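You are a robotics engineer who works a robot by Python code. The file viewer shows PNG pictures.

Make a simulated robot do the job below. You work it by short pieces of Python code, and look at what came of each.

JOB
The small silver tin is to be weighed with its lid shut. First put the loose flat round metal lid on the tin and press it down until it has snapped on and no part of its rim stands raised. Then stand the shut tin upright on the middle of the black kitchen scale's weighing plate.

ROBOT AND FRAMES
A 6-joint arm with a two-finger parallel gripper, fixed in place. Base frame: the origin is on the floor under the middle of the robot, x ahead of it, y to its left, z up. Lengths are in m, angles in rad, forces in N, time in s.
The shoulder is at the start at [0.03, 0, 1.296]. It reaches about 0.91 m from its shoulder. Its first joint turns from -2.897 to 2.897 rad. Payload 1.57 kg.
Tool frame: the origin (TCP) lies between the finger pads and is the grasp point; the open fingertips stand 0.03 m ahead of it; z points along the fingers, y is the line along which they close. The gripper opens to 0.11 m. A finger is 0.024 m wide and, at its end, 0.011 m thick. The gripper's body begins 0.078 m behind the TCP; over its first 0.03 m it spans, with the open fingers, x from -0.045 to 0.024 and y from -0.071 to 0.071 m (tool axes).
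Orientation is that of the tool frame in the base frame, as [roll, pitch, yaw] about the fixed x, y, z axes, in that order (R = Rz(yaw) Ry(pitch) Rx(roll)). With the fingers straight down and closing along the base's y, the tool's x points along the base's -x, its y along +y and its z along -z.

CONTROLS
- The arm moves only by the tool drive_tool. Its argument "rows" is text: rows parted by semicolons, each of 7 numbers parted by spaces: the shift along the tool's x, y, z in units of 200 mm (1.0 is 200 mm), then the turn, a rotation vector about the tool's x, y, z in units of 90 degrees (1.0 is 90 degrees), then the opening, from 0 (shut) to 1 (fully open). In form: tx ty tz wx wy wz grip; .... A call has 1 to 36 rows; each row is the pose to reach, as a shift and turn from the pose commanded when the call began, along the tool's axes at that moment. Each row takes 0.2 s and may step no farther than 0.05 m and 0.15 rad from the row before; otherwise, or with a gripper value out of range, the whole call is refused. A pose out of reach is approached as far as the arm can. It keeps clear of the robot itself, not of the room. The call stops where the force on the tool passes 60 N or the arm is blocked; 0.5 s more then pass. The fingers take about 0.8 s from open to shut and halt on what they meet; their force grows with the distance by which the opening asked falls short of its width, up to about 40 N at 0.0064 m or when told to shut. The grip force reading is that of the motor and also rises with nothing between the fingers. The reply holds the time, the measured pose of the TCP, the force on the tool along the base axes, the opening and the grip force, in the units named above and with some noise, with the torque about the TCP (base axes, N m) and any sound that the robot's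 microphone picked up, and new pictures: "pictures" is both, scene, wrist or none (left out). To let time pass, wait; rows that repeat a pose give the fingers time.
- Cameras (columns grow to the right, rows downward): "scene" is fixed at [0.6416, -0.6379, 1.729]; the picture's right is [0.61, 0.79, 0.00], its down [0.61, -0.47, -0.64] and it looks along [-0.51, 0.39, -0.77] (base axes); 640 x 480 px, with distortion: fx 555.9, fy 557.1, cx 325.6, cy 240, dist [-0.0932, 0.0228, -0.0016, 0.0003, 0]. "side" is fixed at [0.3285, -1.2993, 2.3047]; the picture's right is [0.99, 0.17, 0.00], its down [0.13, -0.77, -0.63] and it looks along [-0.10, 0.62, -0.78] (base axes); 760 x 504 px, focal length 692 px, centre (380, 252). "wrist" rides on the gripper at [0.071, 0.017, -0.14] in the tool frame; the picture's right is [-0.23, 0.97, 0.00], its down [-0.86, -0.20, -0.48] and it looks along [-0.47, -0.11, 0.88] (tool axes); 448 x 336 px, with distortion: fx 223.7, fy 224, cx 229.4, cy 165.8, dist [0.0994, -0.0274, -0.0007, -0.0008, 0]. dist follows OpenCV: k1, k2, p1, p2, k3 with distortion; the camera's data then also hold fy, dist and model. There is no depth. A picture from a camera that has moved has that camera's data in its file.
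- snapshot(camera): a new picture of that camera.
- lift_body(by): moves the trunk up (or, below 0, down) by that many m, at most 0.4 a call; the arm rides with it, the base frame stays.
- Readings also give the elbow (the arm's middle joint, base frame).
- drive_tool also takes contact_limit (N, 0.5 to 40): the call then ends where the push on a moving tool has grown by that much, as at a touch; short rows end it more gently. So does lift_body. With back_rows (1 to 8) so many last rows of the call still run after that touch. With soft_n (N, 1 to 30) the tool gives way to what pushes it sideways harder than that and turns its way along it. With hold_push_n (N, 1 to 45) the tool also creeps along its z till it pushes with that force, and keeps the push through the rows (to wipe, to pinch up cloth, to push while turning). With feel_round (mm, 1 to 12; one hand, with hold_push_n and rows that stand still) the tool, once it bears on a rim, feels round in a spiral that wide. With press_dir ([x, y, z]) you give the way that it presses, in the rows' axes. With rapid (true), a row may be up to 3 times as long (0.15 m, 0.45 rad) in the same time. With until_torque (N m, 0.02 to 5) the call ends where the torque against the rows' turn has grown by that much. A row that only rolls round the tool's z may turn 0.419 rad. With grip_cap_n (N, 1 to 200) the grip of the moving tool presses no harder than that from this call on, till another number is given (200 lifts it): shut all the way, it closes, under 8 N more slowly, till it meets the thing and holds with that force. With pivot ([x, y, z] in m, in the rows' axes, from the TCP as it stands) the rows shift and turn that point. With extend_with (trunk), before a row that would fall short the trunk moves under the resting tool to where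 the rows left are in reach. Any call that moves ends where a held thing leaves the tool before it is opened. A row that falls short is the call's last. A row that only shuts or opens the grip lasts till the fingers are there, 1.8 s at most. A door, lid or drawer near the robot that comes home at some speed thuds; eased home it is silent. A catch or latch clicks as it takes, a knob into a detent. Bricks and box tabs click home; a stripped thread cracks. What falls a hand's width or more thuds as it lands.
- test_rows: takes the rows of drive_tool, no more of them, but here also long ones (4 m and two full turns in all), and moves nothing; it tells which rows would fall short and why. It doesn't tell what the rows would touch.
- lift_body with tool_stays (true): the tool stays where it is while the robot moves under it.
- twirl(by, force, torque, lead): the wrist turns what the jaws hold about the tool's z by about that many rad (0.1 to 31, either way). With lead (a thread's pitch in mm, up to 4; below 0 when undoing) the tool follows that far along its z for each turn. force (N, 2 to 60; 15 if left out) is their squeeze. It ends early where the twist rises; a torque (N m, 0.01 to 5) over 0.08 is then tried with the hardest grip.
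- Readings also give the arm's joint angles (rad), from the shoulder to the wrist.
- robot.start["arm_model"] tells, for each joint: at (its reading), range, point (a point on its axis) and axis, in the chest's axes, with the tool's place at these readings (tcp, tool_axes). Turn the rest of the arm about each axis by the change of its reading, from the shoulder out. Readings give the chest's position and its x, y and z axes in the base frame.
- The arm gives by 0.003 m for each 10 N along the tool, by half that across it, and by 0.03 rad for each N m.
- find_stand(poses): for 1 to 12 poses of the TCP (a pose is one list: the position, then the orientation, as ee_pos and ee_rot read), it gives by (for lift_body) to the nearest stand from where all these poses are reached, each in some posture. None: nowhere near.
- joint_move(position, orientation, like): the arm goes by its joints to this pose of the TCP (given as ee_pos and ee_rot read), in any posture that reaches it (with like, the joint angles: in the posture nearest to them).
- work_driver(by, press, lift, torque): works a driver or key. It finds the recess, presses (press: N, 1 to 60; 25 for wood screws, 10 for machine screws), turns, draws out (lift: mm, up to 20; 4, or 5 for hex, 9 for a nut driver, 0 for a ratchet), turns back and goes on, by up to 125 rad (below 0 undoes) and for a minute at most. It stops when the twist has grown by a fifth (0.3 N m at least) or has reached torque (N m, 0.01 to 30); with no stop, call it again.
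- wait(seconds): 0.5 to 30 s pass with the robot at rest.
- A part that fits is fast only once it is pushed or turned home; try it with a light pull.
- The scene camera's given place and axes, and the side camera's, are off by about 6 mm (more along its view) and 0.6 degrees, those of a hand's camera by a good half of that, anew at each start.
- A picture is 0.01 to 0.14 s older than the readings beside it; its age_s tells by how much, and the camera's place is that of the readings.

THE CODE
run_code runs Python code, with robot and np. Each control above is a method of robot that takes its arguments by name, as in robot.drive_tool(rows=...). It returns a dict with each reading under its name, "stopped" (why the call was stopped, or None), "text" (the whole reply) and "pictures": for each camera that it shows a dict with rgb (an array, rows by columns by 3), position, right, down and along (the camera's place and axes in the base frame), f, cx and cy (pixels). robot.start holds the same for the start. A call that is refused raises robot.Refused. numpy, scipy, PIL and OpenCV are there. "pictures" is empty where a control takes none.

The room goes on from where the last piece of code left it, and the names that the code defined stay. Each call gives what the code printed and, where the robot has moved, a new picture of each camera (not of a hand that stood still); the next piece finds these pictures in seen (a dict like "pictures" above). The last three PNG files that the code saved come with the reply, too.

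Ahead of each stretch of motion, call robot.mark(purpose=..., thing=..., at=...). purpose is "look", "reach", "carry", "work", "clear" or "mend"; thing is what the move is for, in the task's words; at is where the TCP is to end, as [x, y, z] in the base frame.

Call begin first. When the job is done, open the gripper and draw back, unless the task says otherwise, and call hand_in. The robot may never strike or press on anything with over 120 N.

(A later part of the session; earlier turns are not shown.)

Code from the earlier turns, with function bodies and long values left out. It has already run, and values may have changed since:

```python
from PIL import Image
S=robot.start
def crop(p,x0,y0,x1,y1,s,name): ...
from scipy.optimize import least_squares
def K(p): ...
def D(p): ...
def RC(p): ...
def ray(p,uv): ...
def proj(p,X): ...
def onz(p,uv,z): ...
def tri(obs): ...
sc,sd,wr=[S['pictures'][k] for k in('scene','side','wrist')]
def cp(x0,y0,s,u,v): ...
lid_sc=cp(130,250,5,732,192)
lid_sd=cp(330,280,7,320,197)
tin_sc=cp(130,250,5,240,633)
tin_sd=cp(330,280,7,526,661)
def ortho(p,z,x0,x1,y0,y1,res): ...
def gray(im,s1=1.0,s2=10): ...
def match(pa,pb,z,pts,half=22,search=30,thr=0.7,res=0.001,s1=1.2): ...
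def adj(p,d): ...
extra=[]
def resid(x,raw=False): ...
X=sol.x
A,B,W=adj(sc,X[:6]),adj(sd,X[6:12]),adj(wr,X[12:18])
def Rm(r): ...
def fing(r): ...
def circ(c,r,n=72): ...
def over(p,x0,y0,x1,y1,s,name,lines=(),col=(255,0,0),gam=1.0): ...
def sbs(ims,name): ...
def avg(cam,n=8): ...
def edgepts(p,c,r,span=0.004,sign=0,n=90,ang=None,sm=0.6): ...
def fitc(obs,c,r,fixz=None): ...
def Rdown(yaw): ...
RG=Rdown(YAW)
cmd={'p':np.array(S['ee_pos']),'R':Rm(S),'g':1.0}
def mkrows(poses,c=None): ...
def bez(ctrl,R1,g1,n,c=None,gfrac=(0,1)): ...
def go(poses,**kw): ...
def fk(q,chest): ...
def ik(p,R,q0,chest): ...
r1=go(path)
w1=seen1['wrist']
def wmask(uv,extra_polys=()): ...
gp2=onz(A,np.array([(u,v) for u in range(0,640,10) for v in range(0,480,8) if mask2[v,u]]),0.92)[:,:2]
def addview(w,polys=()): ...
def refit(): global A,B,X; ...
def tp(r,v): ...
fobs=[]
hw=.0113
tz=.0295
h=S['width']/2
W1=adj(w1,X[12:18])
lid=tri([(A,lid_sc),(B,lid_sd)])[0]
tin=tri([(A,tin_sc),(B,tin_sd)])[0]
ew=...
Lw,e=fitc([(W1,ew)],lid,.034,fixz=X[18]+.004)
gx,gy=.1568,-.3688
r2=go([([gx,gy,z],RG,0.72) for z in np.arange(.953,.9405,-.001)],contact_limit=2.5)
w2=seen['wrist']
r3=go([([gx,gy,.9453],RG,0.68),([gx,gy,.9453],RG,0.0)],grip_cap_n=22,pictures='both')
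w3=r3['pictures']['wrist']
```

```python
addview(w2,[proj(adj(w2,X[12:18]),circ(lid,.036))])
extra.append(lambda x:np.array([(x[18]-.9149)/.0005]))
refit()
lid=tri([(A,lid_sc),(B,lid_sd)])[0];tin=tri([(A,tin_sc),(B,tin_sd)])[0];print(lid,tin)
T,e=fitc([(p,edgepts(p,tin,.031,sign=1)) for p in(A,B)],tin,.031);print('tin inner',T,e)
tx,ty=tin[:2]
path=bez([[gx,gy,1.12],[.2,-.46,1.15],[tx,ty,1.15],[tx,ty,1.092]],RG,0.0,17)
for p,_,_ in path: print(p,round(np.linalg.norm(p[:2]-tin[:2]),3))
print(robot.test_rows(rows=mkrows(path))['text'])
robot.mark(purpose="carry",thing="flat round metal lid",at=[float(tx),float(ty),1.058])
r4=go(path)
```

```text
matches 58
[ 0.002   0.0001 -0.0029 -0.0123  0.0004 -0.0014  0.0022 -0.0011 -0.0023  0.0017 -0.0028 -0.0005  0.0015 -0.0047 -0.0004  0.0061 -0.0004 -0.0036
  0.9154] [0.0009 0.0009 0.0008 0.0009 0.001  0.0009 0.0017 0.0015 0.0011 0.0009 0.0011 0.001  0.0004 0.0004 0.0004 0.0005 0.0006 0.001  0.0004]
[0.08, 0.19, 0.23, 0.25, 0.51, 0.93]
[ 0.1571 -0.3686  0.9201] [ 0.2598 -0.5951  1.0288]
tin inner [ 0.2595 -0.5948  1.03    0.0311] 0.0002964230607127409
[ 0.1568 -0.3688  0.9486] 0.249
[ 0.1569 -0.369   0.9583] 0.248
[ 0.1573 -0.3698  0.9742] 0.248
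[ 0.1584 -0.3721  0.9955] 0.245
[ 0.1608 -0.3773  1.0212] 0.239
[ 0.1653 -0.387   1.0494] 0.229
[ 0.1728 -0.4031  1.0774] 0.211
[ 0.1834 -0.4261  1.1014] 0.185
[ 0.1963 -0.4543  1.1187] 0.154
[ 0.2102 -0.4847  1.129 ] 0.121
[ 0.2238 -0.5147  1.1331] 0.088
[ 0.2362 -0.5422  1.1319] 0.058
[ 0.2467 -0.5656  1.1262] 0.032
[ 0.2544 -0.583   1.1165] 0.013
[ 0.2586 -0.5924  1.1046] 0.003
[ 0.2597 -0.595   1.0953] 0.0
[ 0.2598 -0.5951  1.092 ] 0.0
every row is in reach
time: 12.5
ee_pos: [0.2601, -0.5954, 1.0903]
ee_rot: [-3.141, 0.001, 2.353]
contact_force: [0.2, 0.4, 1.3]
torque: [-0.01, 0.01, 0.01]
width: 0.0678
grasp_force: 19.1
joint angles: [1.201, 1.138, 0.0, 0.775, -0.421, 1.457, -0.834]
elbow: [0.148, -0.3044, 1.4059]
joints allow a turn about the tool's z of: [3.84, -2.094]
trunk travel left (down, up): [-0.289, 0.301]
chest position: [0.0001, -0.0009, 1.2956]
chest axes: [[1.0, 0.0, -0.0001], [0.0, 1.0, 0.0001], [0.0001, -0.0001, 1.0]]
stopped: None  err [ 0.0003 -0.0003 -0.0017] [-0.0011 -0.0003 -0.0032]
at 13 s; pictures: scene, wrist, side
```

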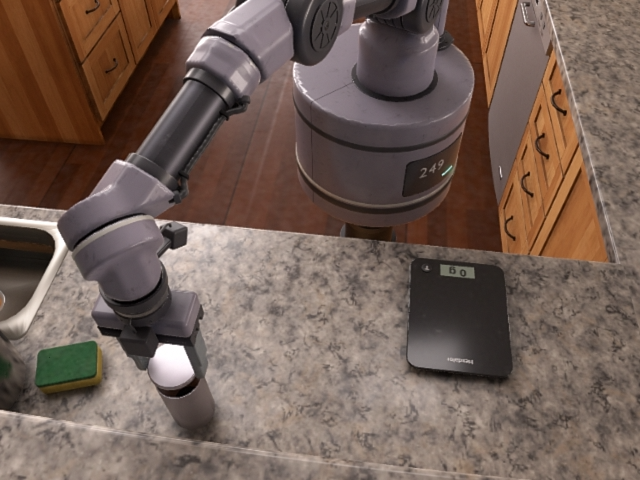

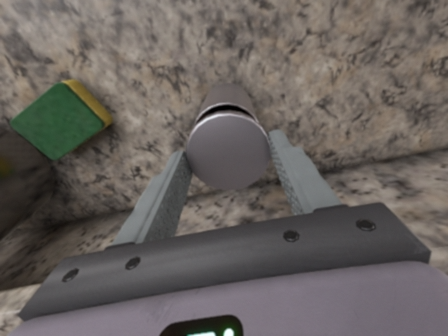

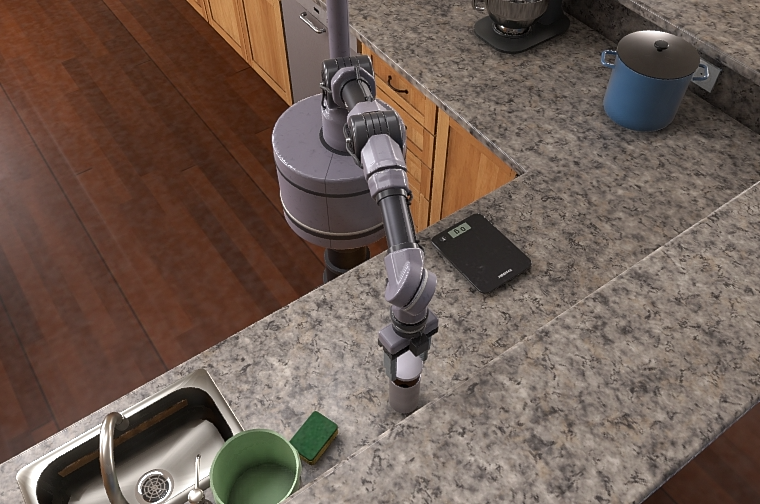

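```python
seen4=dict(seen);w4=seen4['wrist']
addview(w4,[[(180,75),(270,75),(280,200),(180,200)],[(0,70),(120,70),(120,170),(0,200)],[(0,215),(448,140),(448,336),(0,336)]]);refit()
tin=tri([(A,tin_sc),(B,tin_sd)])[0];print(tin)
W4=adj(w4,X[12:18]);A4=adj(seen4['scene'],X[:6]);B4=adj(seen4['side'],X[6:12]);W3=adj(w3,X[12:18])
def lidl(r,off=(0,0)): return [circ(tp(r,(off[0],off[1],z)),.0343) for z in(.026,.0308)]
ls=lidl(r4)+[circ(tin,.0325),circ([tin[0],tin[1],X[18]],.0325)]
sbs([over(W3,175,75,285,200,7,None,lidl(r3)),over(W4,175,75,285,200,7,None,ls)],'a.png')
sbs([over(A4,135,330,225,435,8,None,ls),over(B4,378,345,432,420,12,None,ls)],'b.png')
sbs([over(W3,175,75,285,200,7,None),over(W4,175,75,285,200,7,None)],'c.png')
```

```text
matches 102
[-0.0014  0.0018 -0.0046 -0.0118  0.0049  0.0035 -0.0021  0.0001 -0.0036  0.0022  0.0009  0.0047  0.0024 -0.0035 -0.0003  0.0065 -0.002   0.0022
  0.9156] [0.0006 0.0009 0.0005 0.0008 0.0005 0.0004 0.0014 0.0014 0.0007 0.0008 0.0008 0.0005 0.0003 0.0004 0.0004 0.0005 0.0005 0.0004 0.0004]
[0.09, 0.2, 0.26, 0.32, 0.21, 1.0, 1.39]
[ 0.2597 -0.5964  1.029 ]
at 13 s; pictures: a.png, b.png, c.png
```

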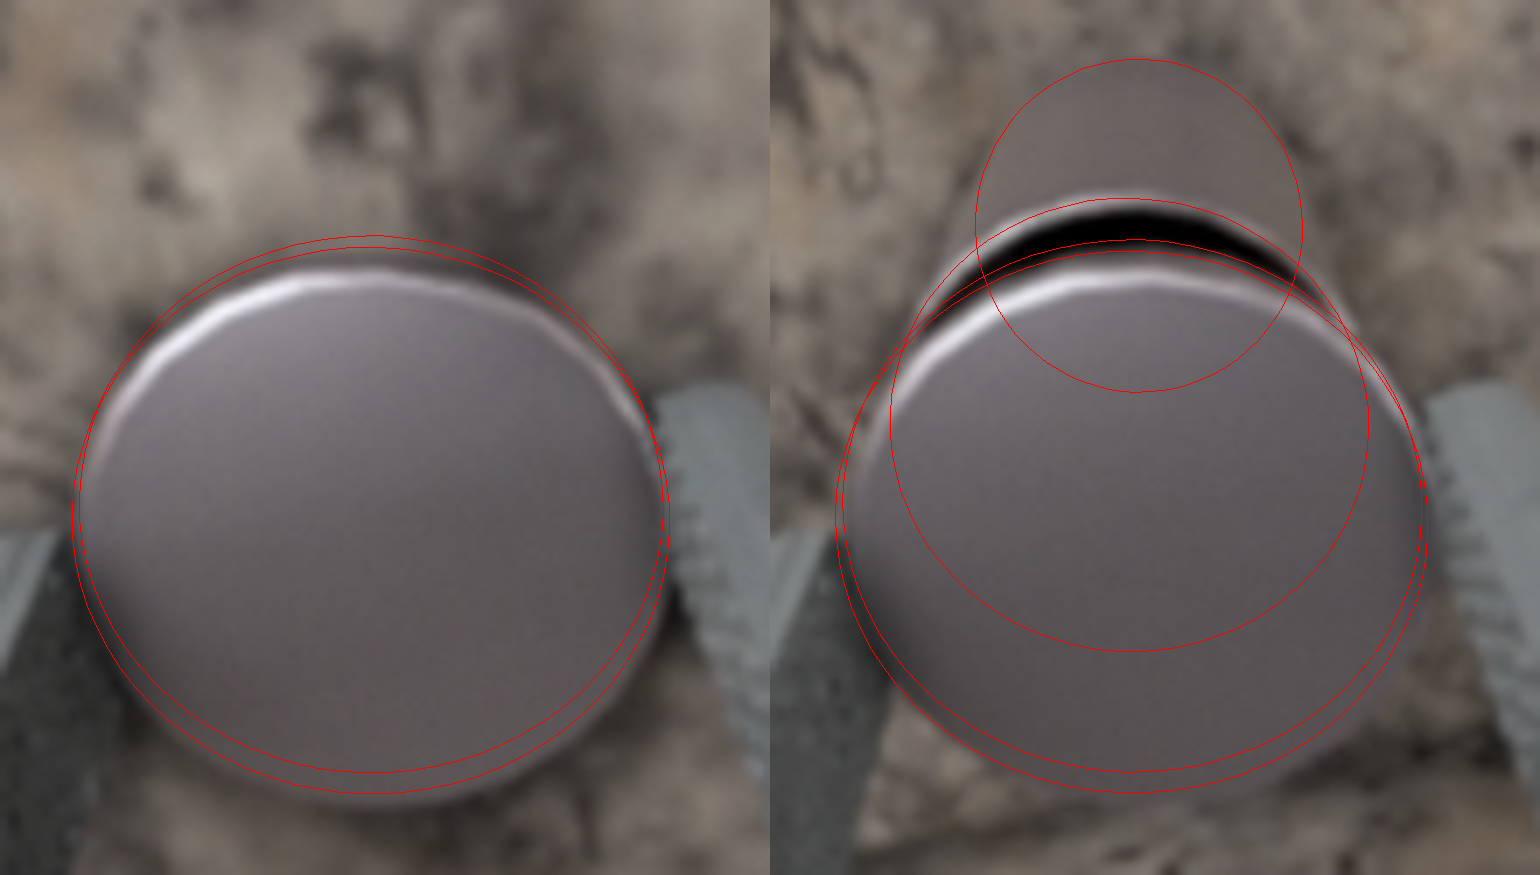

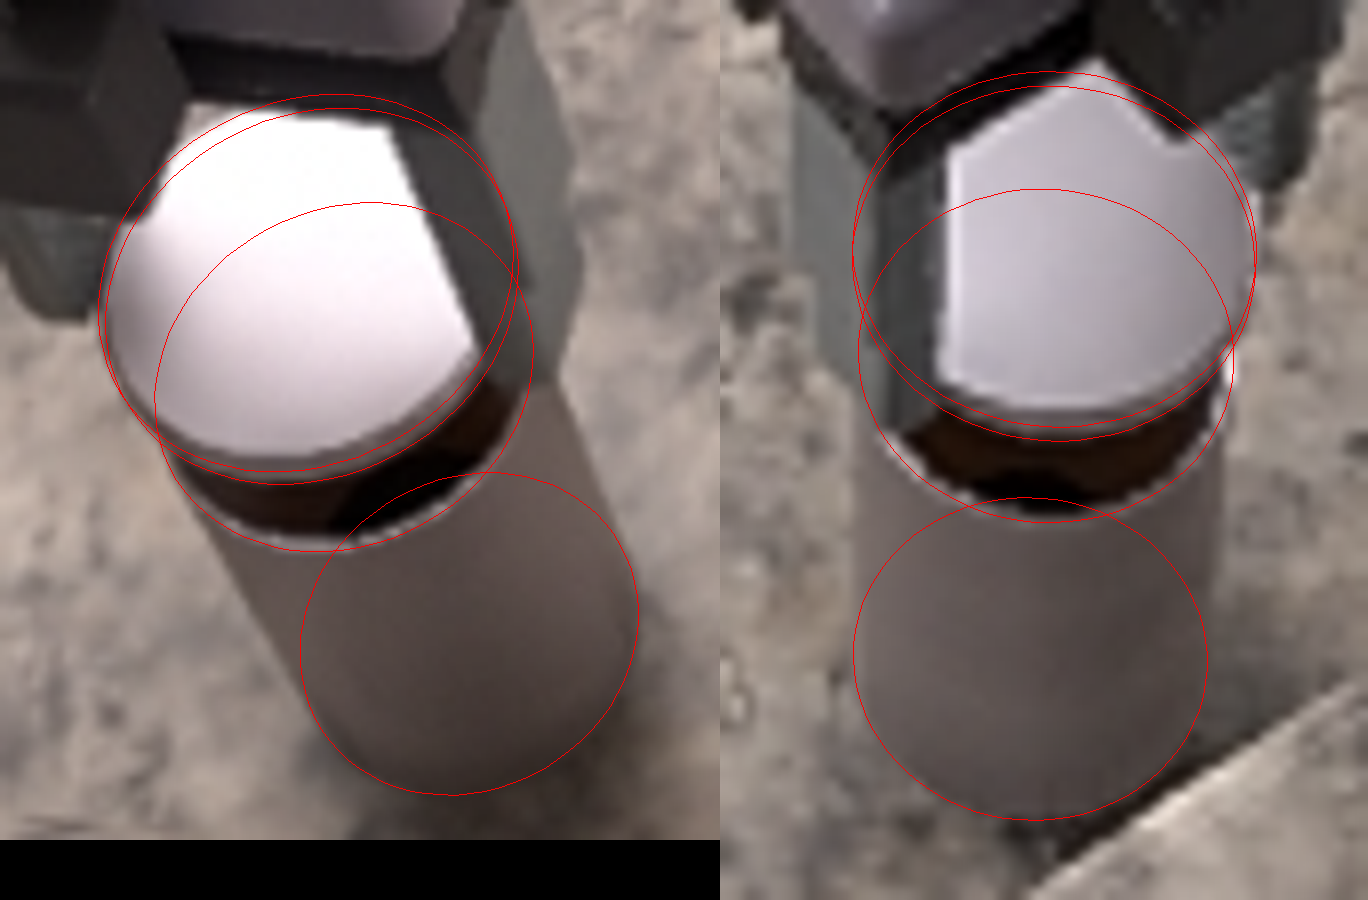

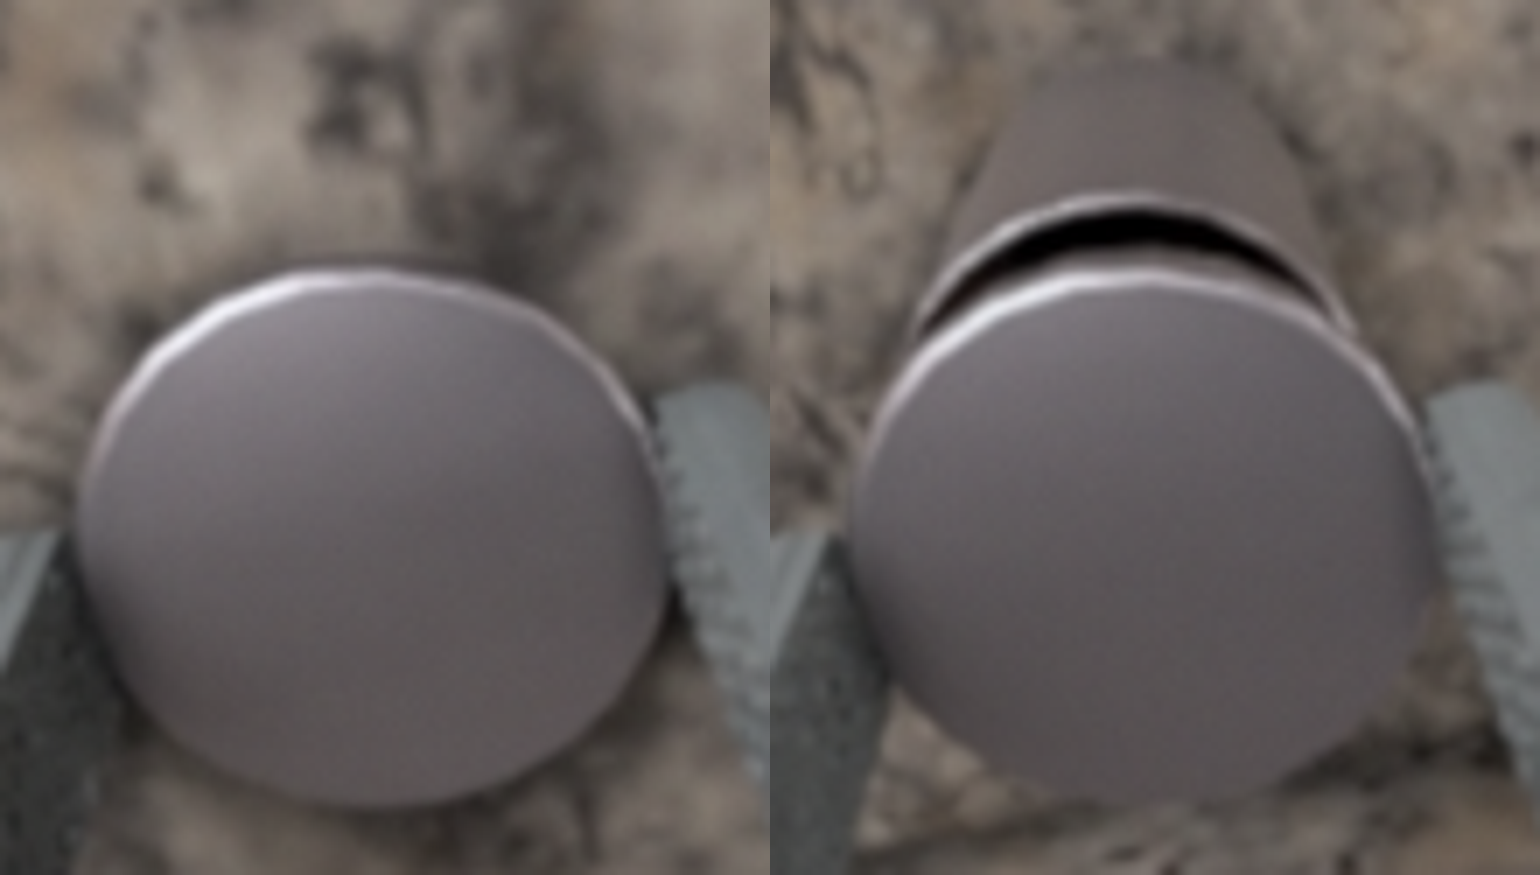

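```python
def rel(cams,r,span=.0025,half=40):
    lc=tp(r,(0,0,.0308));ot=[];ol=[]
    for p in cams:
        d=p['position'][:2]-tin[:2];a0=np.arctan2(d[1],d[0]);an=a0+np.radians(np.linspace(-half,half,25))
        et=edgepts(p,tin,.031,span,1,ang=an,sm=.3);el=edgepts(p,lc,.0345,span*.7,-1,ang=an,sm=.3)
        ot.append((p,et));ol.append((p,el))
        print(round(np.degrees(a0)),'tin r',np.median(np.linalg.norm(onz(p,et,tin[2])[:,:2]-tin[:2],axis=1)).round(4),'lid r',np.median(np.linalg.norm(onz(p,el,lc[2])[:,:2]-lc[:2],axis=1)).round(4),len(et),len(el))
    Tt,_=fitc(ot,tin,.031,tin[2]);Ll,_=fitc(ol,lc,.034,lc[2]);print('tin',Tt,'lid',Ll,'tin-lid',Tt[:2]-Ll[:2]);return Tt,Ll
rel([W4,A4,B4],r4)
print(fitc([(A,edgepts(A,tin,.031,sign=1))],tin,.031,tin[2]),fitc([(B,edgepts(B,tin,.031,sign=1))],tin,.031,tin[2]))
ew=np.array([cp(175,75,7,*q) for q in [(370,265),(280,272),(200,310),(140,360),(98,440),(77,530),(100,635),(160,722),(260,787),(380,811),(490,787),(590,712),(650,620),(667,535),(648,425),(600,365),(540,313),(450,277)]])
c,e=fitc([(W3,ew)],tp(r3,(0,0,.026)),.034,tp(r3,(0,0,.026))[2]);print(c,e,Rm(r3).T@(c[:3]-r3['ee_pos']))
c,e=fitc([(W4,ew)],tp(r4,(0,0,.026)),.034,tp(r4,(0,0,.026))[2]);print(c,e,Rm(r4).T@(c[:3]-r4['ee_pos']))
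et=np.array([cp(175,75,7,q[0]-770,q[1]) for q in [(917,318),(945,272),(1000,230),(1060,205),(1130,195),(1200,208),(1260,237),(1315,280),(1350,325)]])
print(fitc([(W4,et)],tin,.032,tin[2]))
```

```text
119 tin r 0.0312 lid r 0.0337 25 18
-7 tin r 0.0302 lid r 0.0339 25 22
-85 tin r 0.0305 lid r 0.0334 25 22
tin [ 0.2594 -0.596   1.029   0.0307] lid [ 0.2605 -0.5952  1.0595  0.0336] tin-lid [-0.0011 -0.0008]
(array([ 0.2587, -0.5959,  1.029 ,  0.0313]), np.float64(0.00019036129465591772)) (array([ 0.2594, -0.5955,  1.029 ,  0.0309]), np.float64(0.00029063520465958184))
[ 0.1581 -0.3693  0.9195  0.0342] 0.0002673160048791909 [-0.0016 -0.0004  0.026 ]
[ 0.2618 -0.5962  1.0643  0.0344] 0.0002687873485836684 [-0.0017  0.0007  0.026 ]
(array([ 0.26  , -0.5969,  1.029 ,  0.0332]), np.float64(0.00015094646538844209))
at 13 s; pictures: none, as the robot has not moved
```

```python
tx,ty=.2584,-.5959
robot.mark(purpose="carry",thing="flat round metal lid",at=[tx,ty,1.058])
r5=go(bez([[tx,ty,1.067]],RG,0.0,4),pictures='both')
s5=dict(r5['pictures']);s5['side']=robot.snapshot(camera='side')['pictures']['side']
W5=adj(s5['wrist'],X[12:18]);A5=adj(s5['scene'],X[:6]);B5=adj(s5['side'],X[6:12])
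ls=lidl(r5,(-.0005,.0003))+[circ(tin,.0325),circ([tin[0],tin[1],X[18]],.0325)]
sbs([over(W5,175,75,285,200,7,None),over(W5,175,75,285,200,7,None,ls)],'a.png')
sbs([over(A5,135,330,225,435,8,None),over(B5,378,345,432,420,12,None)],'b.png')
print(tp(r5,(0,0,.03))-tp(r4,(0,0,.03)))
```

```text
time: 13.7
ee_pos: [0.2579, -0.5946, 1.0667]
ee_rot: [-3.141, 0.001, 2.353]
contact_force: [0.0, 0.5, -0.5]
torque: [0.0, -0.01, -0.02]
width: 0.0678
grasp_force: 19.8
joint angles: [1.204, 1.169, 0.0, 0.791, -0.398, 1.398, -0.813]
elbow: [0.149, -0.3076, 1.3982]
joints allow a turn about the tool's z of: [3.84, -2.094]
trunk travel left (down, up): [-0.289, 0.301]
chest position: [0.0, -0.0009, 1.2957]
chest axes: [[1.0, 0.0, 0.0], [0.0, 1.0, 0.0001], [0.0, -0.0001, 1.0]]
stopped: None  err [-0.0005  0.0013 -0.0003] [-0.0011 -0.0003 -0.0032]
[-0.0022  0.0008 -0.0236]
at 14 s; pictures: scene, wrist, side, a.png, b.png
```

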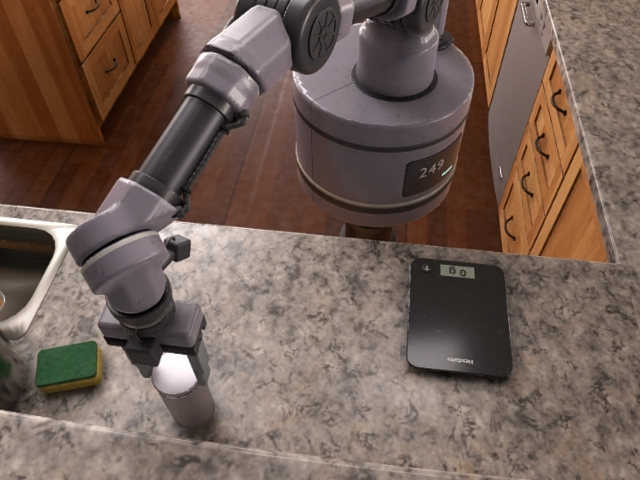

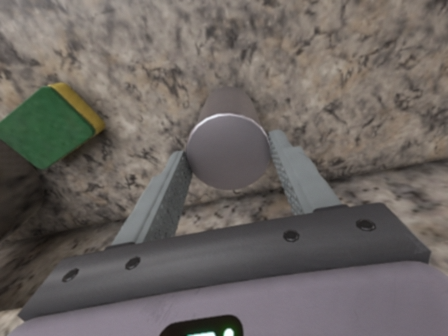

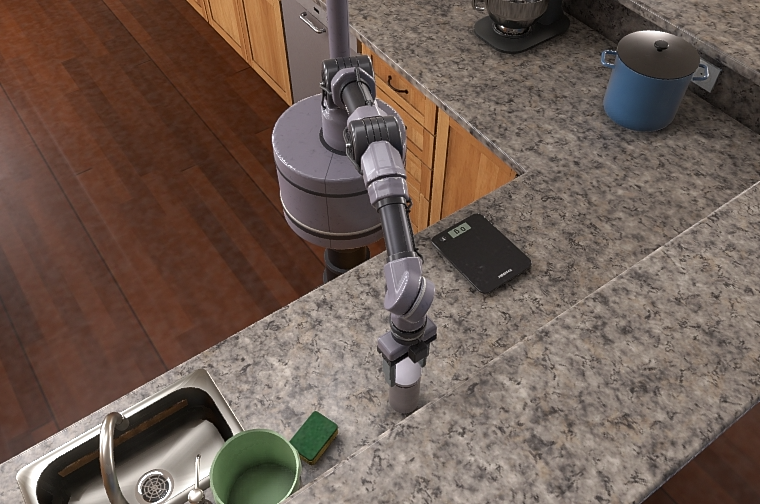

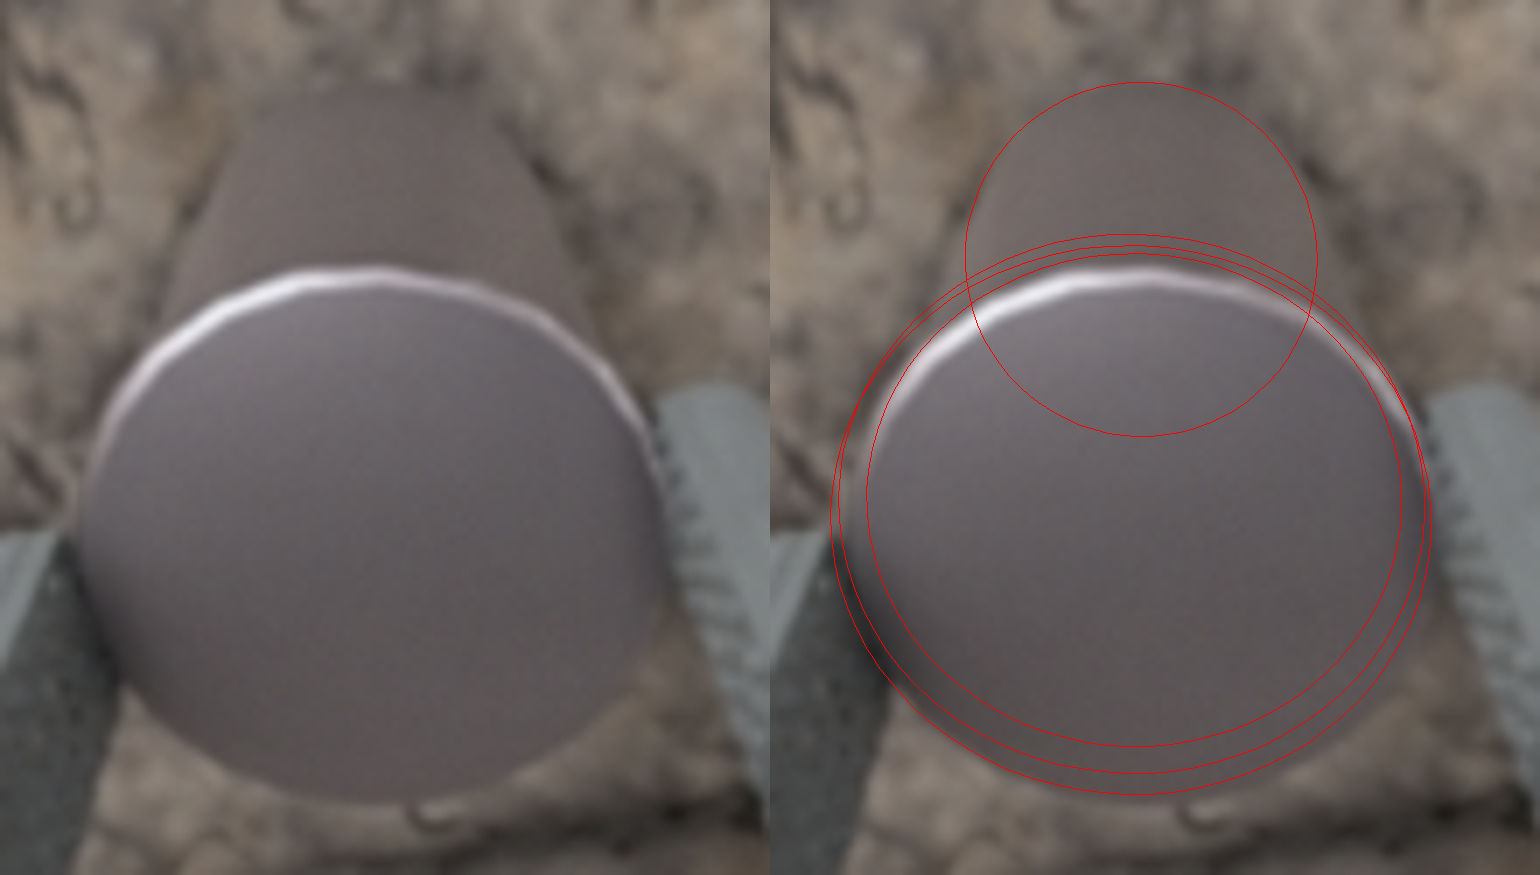

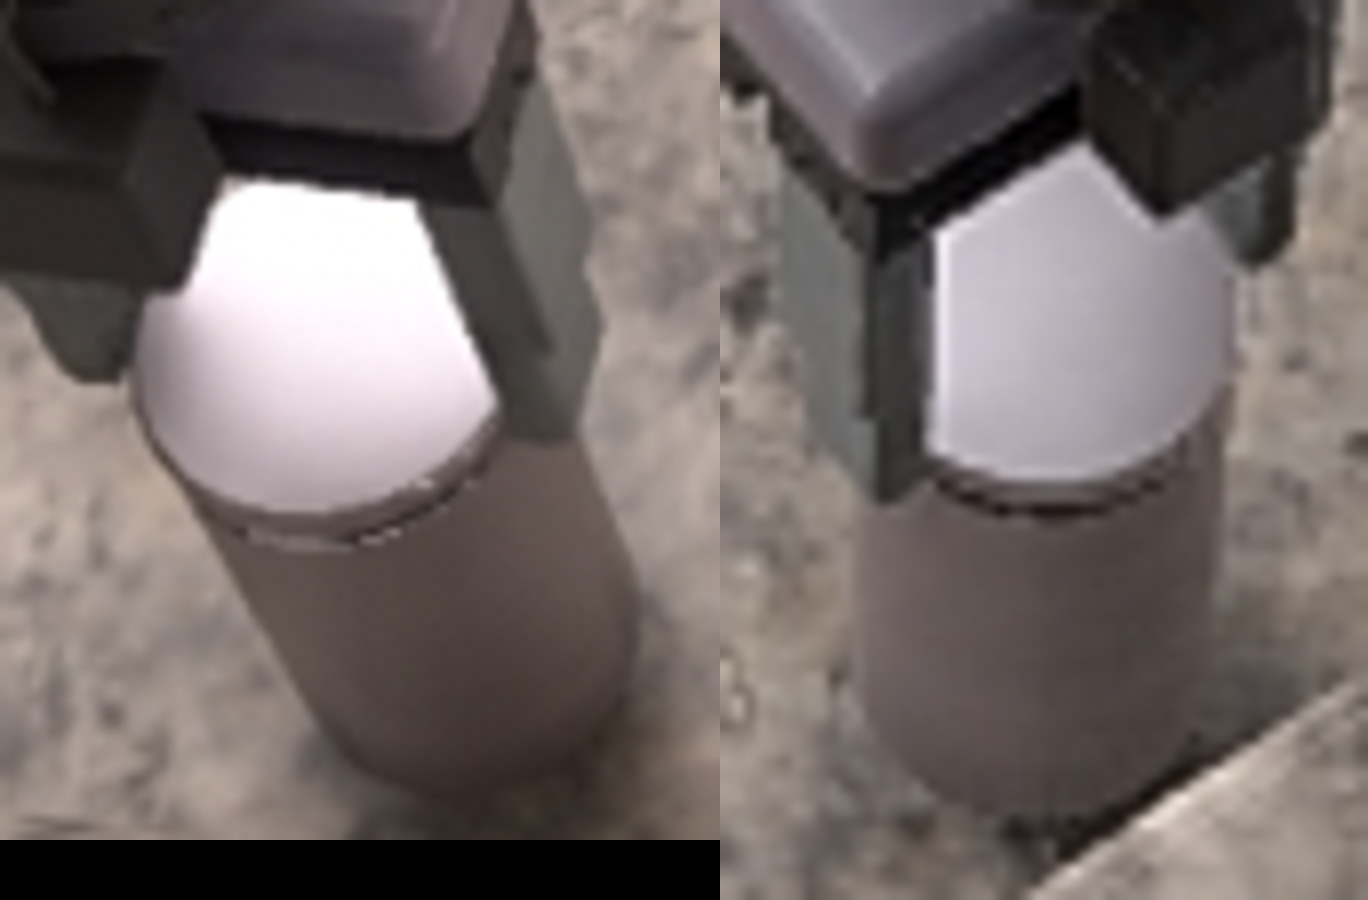

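```python
def loc(w,polys):
    Wv=adj(w,X[12:18]);m=match(A,Wv,X[18],gp2,half=14,search=8,s1=1.5,thr=0.8);m=m[wmask(m[:,2:4],polys)]
    P=onz(A,m[:,:2],X[18])
    def f(d):
        q=dict(Wv);q['position']=Wv['position']+d;return (proj(q,P)-m[:,2:4]).ravel()
    s=least_squares(f,np.zeros(3),loss='cauchy',f_scale=.3,x_scale=.001);return Wv['position']+s.x,s.x,len(m)
pol=[[(180,75),(270,75),(280,200),(180,200)],[(0,70),(120,70),(120,170),(0,200)],[(0,215),(448,140),(448,336),(0,336)]]
c4=loc(w4,pol);c5=loc(seen['wrist'],pol);print(c4,c5,c5[0]-c4[0])
```

```text
(array([ 0.2224, -0.5283,  1.2307]), array([-0.    ,  0.    ,  0.0003]), 97) (array([ 0.2198, -0.5289,  1.2059]), array([-0.0011, -0.0003,  0.0013]), 84) [-0.0026 -0.0006 -0.0248]
at 14 s; pictures: none, as the robot has not moved
```

```python
tx,ty=.2589,-.5960
robot.mark(purpose="carry",thing="flat round metal lid",at=[tx,ty,1.057])
r6=go([([tx,ty,z],RG,0.0) for z in np.arange(1.0655,1.050,-.0012)],contact_limit=4,pictures='both')
def look(r,name='a.png'):
    s={c:(r['pictures'][c] if c in r['pictures'] else robot.snapshot(camera=c)['pictures'][c]) for c in('scene','wrist','side')}
    Wv=adj(s['wrist'],X[12:18]);Av=adj(s['scene'],X[:6]);Bv=adj(s['side'],X[6:12])
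    sbs([over(Av,140,335,220,435,7,None),over(Bv,380,345,430,420,10,None),over(Wv,175,75,285,200,5,None)],name);return Av,Bv,Wv
V6=look(r6)
```

```text
time: 15.8
ee_pos: [0.2593, -0.595, 1.0617]
ee_rot: [-3.139, 0.001, 2.353]
contact_force: [0.7, 0.5, 0.5]
torque: [0.02, 0.02, -0.01]
width: 0.0678
grasp_force: 20.2
joint angles: [1.203, 1.178, 0.0, 0.789, -0.394, 1.386, -0.81]
elbow: [0.1476, -0.3093, 1.3934]
joints allow a turn about the tool's z of: [3.84, -2.094]
trunk travel left (down, up): [-0.289, 0.301]
chest position: [0.0, -0.0007, 1.2956]
chest axes: [[1.0, 0.0, 0.0], [0.0, 1.0, -0.0001], [0.0, 0.0001, 1.0]]
stopped in row 8: the force on the tool changed by as much as was asked; the commanded pose now lies on the row's line, as far along as the tool got
stopped: stopped in row 8: the force on the tool changed by as much as was asked; the commanded pose now lies on the row's line, as far along as the tool got  err [0.0004 0.001  0.0106] [-0.0025  0.0011 -0.0032]
at 16 s; pictures: scene, wrist, side, a.png
```

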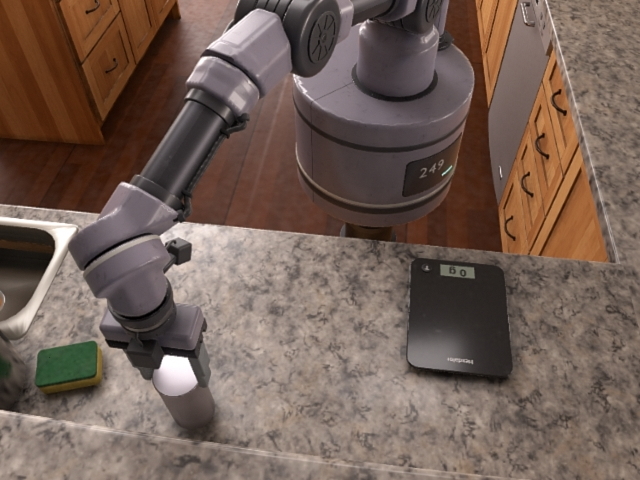

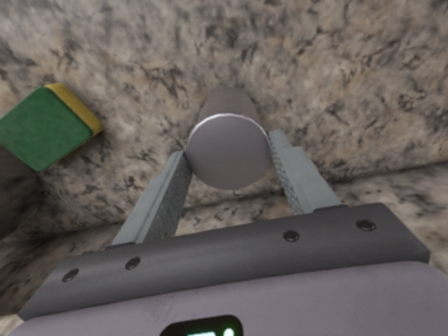

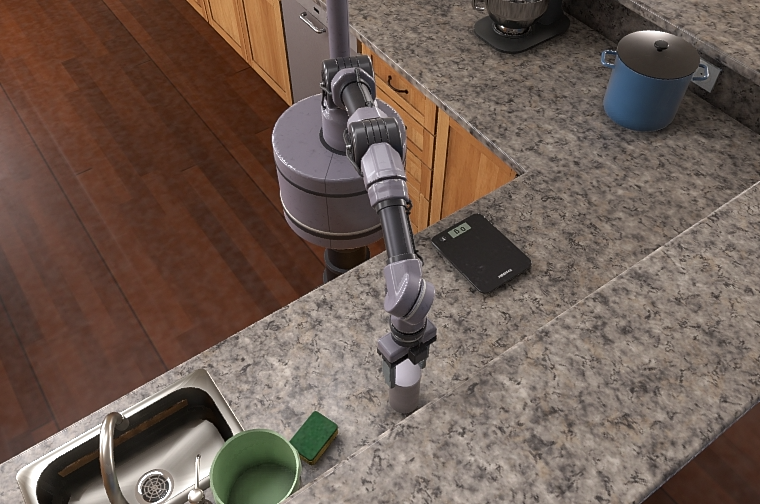

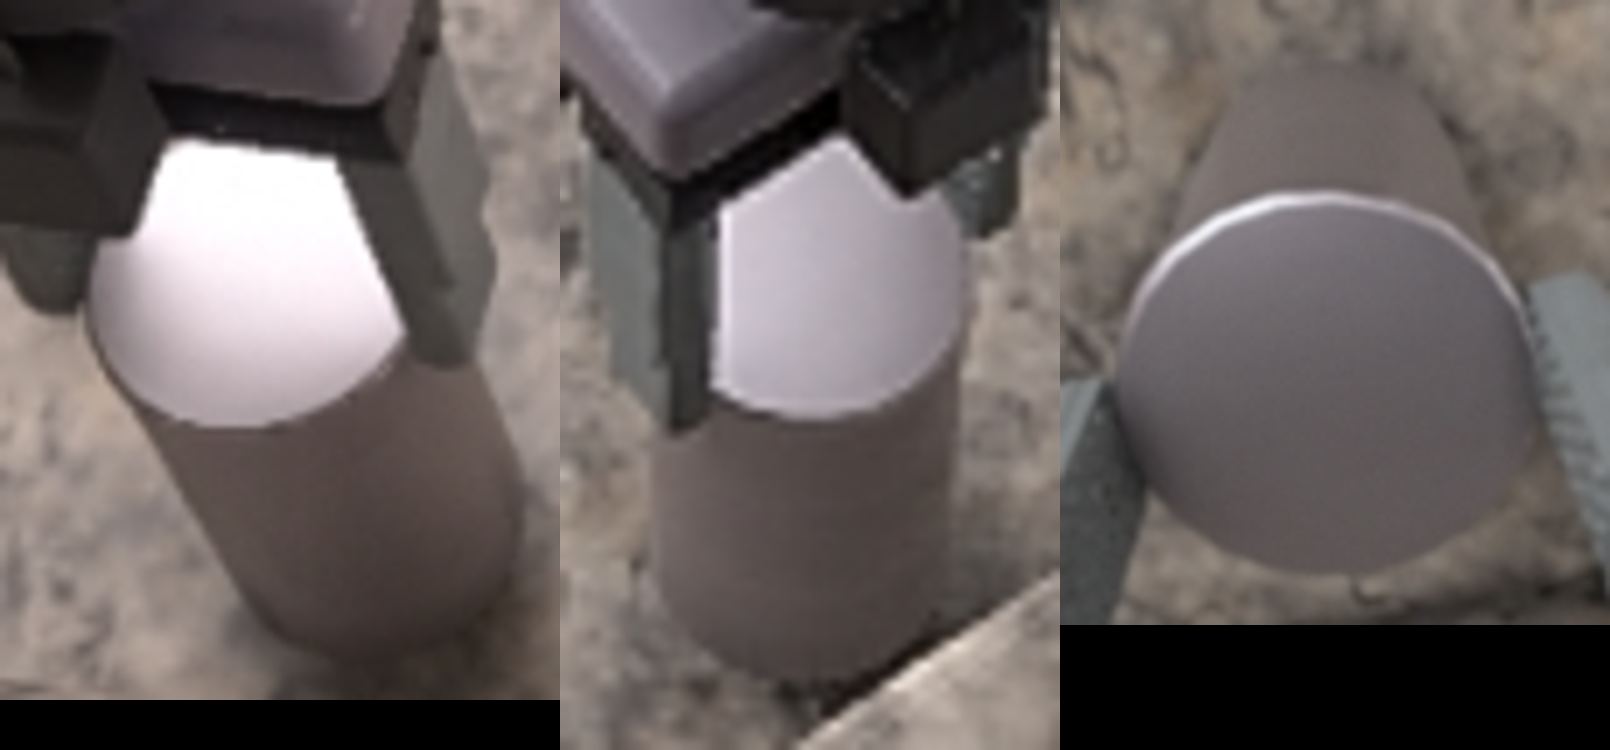

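```python
cmd['p']=np.array([tx,ty,1.0617])
robot.mark(purpose="work",thing="flat round metal lid",at=[tx,ty,1.057])
r7=go([(cmd['p'].copy(),RG,0.0)]*8,hold_push_n=25,grip_cap_n=40,pictures='both')
V7=look(r7)
```

```text
time: 17.6
ee_pos: [0.2589, -0.5951, 1.0594]
ee_rot: [-3.138, 0.006, 2.355]
contact_force: [0.7, 0.2, 26.1]
mean force: [0.11, 0.16, 19.8]
torque: [0.03, -0.01, -0.05]
width: 0.0673
grasp_force: 39.5
joint angles: [1.203, 1.187, 0.0, 0.785, -0.391, 1.374, -0.806]
elbow: [0.1501, -0.3119, 1.3918]
joints allow a turn about the tool's z of: [3.665, -2.094]
trunk travel left (down, up): [-0.289, 0.301]
chest position: [-0.0006, 0.0024, 1.2958]
chest axes: [[1.0, 0.0, 0.0008], [0.0, 1.0, -0.0019], [-0.0008, 0.0019, 1.0]]
heard: snap
stopped: None  err [ 0.      0.0009 -0.0023] [-0.0068 -0.0017 -0.0012]
at 18 s; pictures: scene, wrist, side, a.png
```

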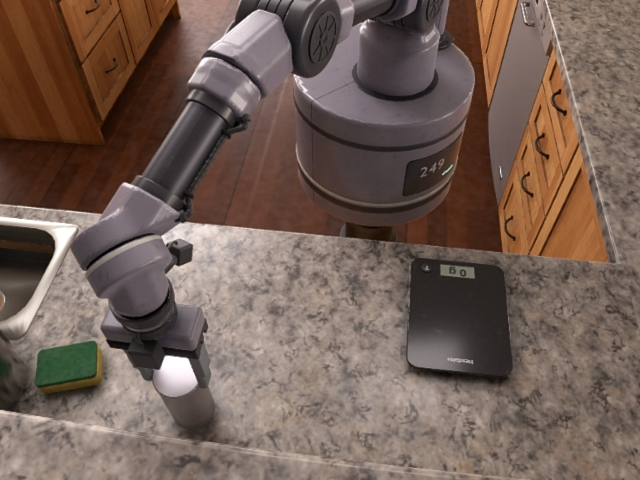

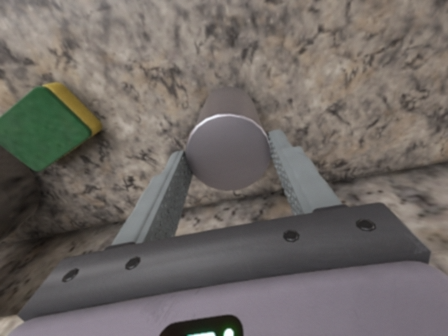

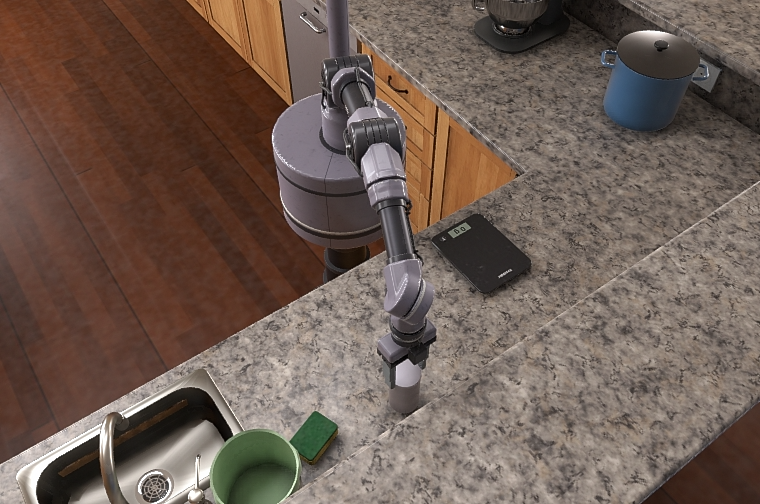

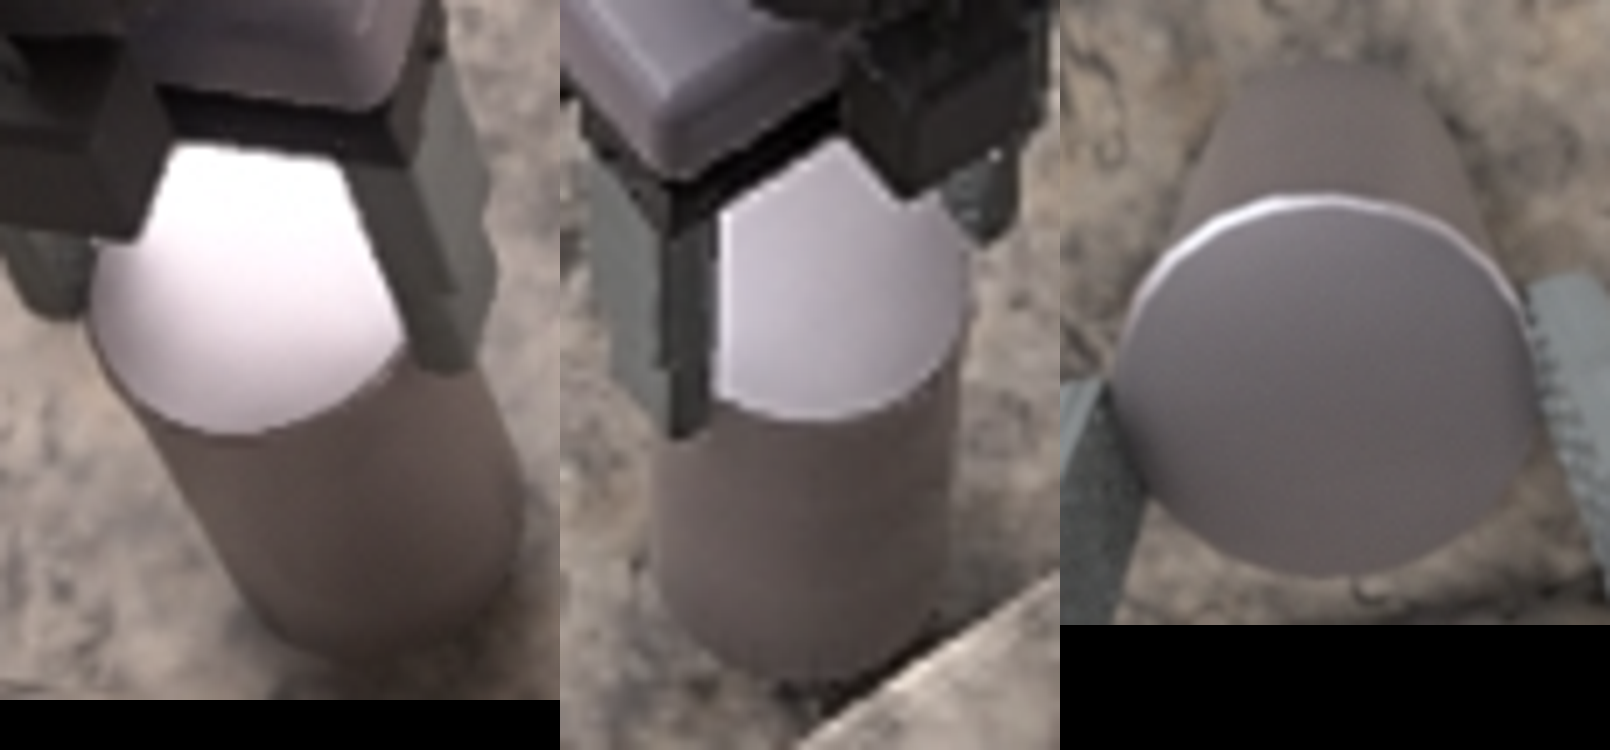

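```python
def stack(ims,name):
    o=Image.new('RGB',(max(i.width for i in ims),sum(i.height for i in ims)));y=0
    for i in ims:o.paste(i,(0,y));y+=i.height
    o.save(name)
def enh(p,x0,y0,x1,y1,s,lo=50,hi=150):
    a=np.clip((p['rgb'][y0:y1,x0:x1].astype(float)-lo)/(hi-lo),0,1)
    return Image.fromarray((a*255).astype(np.uint8)).resize(((x1-x0)*s,(y1-y0)*s),Image.BICUBIC)
sbs([enh(p,148,350,208,415,7) for p in(A,A5,V6[0],V7[0])],'a.png')
sbs([enh(p,180,82,280,195,5) for p in(W5,V6[2],V7[2])],'b.png')
for nm,(Av,Bv,Wv),r in(('5',(A5,B5,W5),r5),('6',V6,r6),('7',V7,r7)):
    c=tp(r,(-.001,0,.025))
    ea=edgepts(Av,c,.033,.003,-1,ang=np.radians(np.linspace(-85,15,30)),sm=.3)
    eb=edgepts(Bv,c,.033,.003,-1,ang=np.radians(np.linspace(-115,-30,30)),sm=.3)
    ewp=edgepts(Wv,c,.0335,.002,-1,ang=np.radians(np.linspace(80,170,30)),sm=.3)
    ewm=edgepts(Wv,c,.0345,.002,0,ang=np.radians(np.linspace(-90,0,30)),sm=.5)
    print(nm,r['ee_pos'],[round(float(np.median(np.linalg.norm(onz(p,e,c[2])[:,:2]-c[:2],axis=1))),4) for p,e in((Av,ea),(Bv,eb),(Wv,ewp),(Wv,ewm))], Av['rgb'][384:388,168:178].mean((0,1)),Wv['rgb'][125:135,215:235].mean((0,1)))
```

```text
5 [0.2579, -0.5946, 1.0667] [0.0326, 0.033, 0.0328, 0.035] [201.575 186.8   192.925] [111.125 105.655 110.1  ]
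6 [0.2593, -0.595, 1.0617] [0.0318, 0.0329, 0.0337, 0.0342] [206.85  191.575 198.1  ] [114.53  109.095 113.765]
7 [0.2589, -0.5951, 1.0594] [0.0322, 0.0324, 0.0338, 0.0345] [208.425 193.25  199.675] [117.615 112.03  116.755]
at 18 s; pictures: a.png, b.png
```

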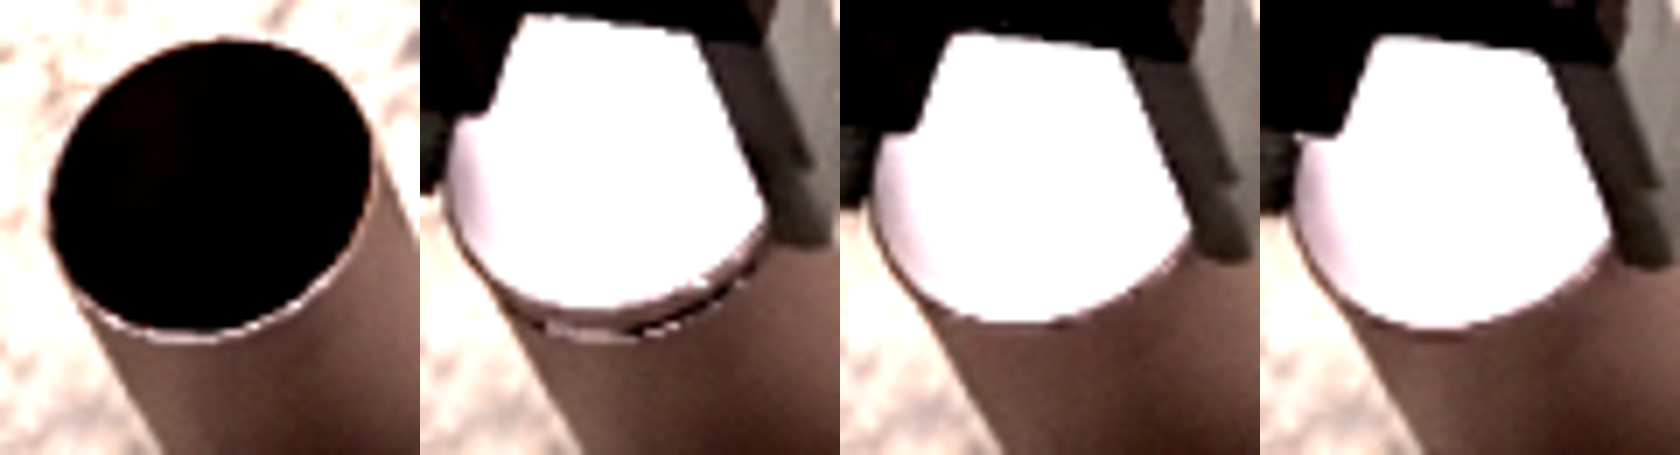

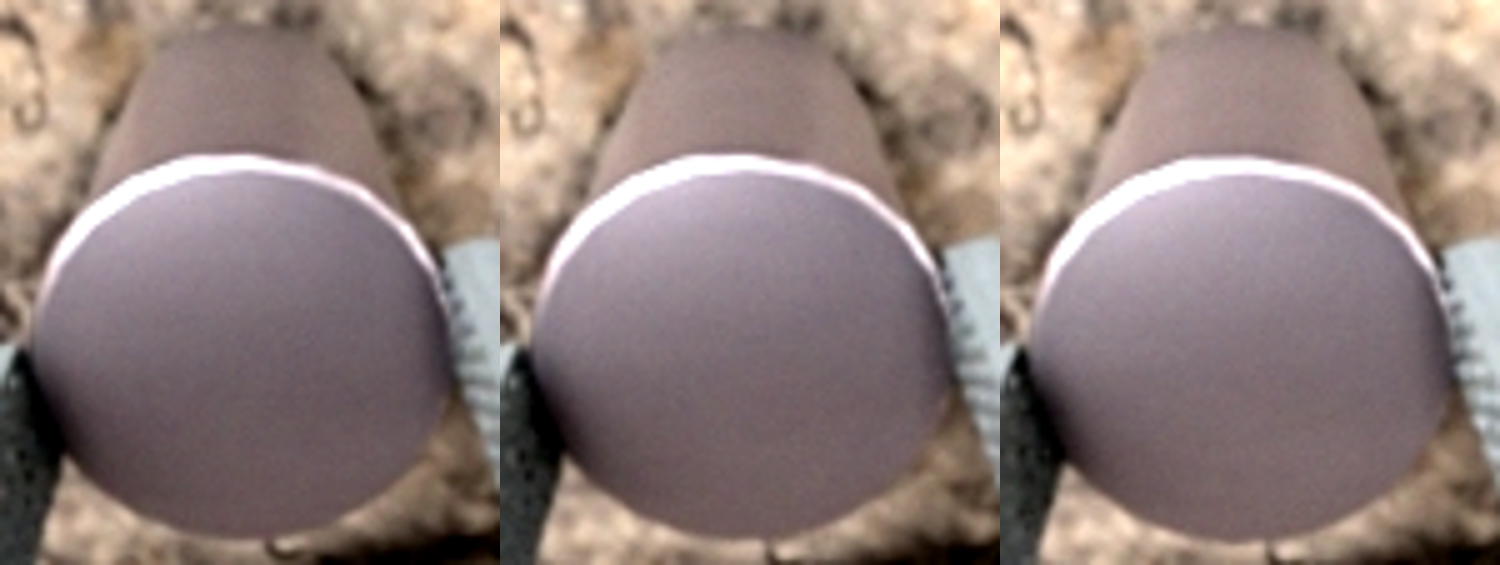

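```python
robot.mark(purpose="work",thing="flat round metal lid",at=[tx,ty,1.058])
r8=go([(cmd['p'].copy(),RG,0.0)]*5,hold_push_n=36,pictures='both')
V8=look(r8)
sbs([enh(p,148,350,208,415,7) for p in(A,V6[0],V7[0],V8[0])],'b.png')
```

```text
time: 18.7
ee_pos: [0.2591, -0.5949, 1.0568]
ee_rot: [-3.138, 0.01, 2.354]
contact_force: [-0.1, -0.6, 33.9]
mean force: [0.2, 0.25, 31.45]
torque: [0.05, 0.03, -0.02]
width: 0.0674
grasp_force: 40.0
joint angles: [1.204, 1.19, 0.0, 0.784, -0.387, 1.368, -0.805]
elbow: [0.1475, -0.309, 1.3887]
joints allow a turn about the tool's z of: [3.665, -2.094]
trunk travel left (down, up): [-0.289, 0.301]
chest position: [-0.001, 0.0027, 1.2966]
chest axes: [[1.0, 0.0, 0.001], [0.0, 1.0, -0.0024], [-0.001, 0.0024, 1.0]]
stopped: None  err [ 0.0002  0.0011 -0.0049] [-0.0096 -0.0045 -0.0022]
at 19 s; pictures: scene, wrist, side, a.png, b.png
```

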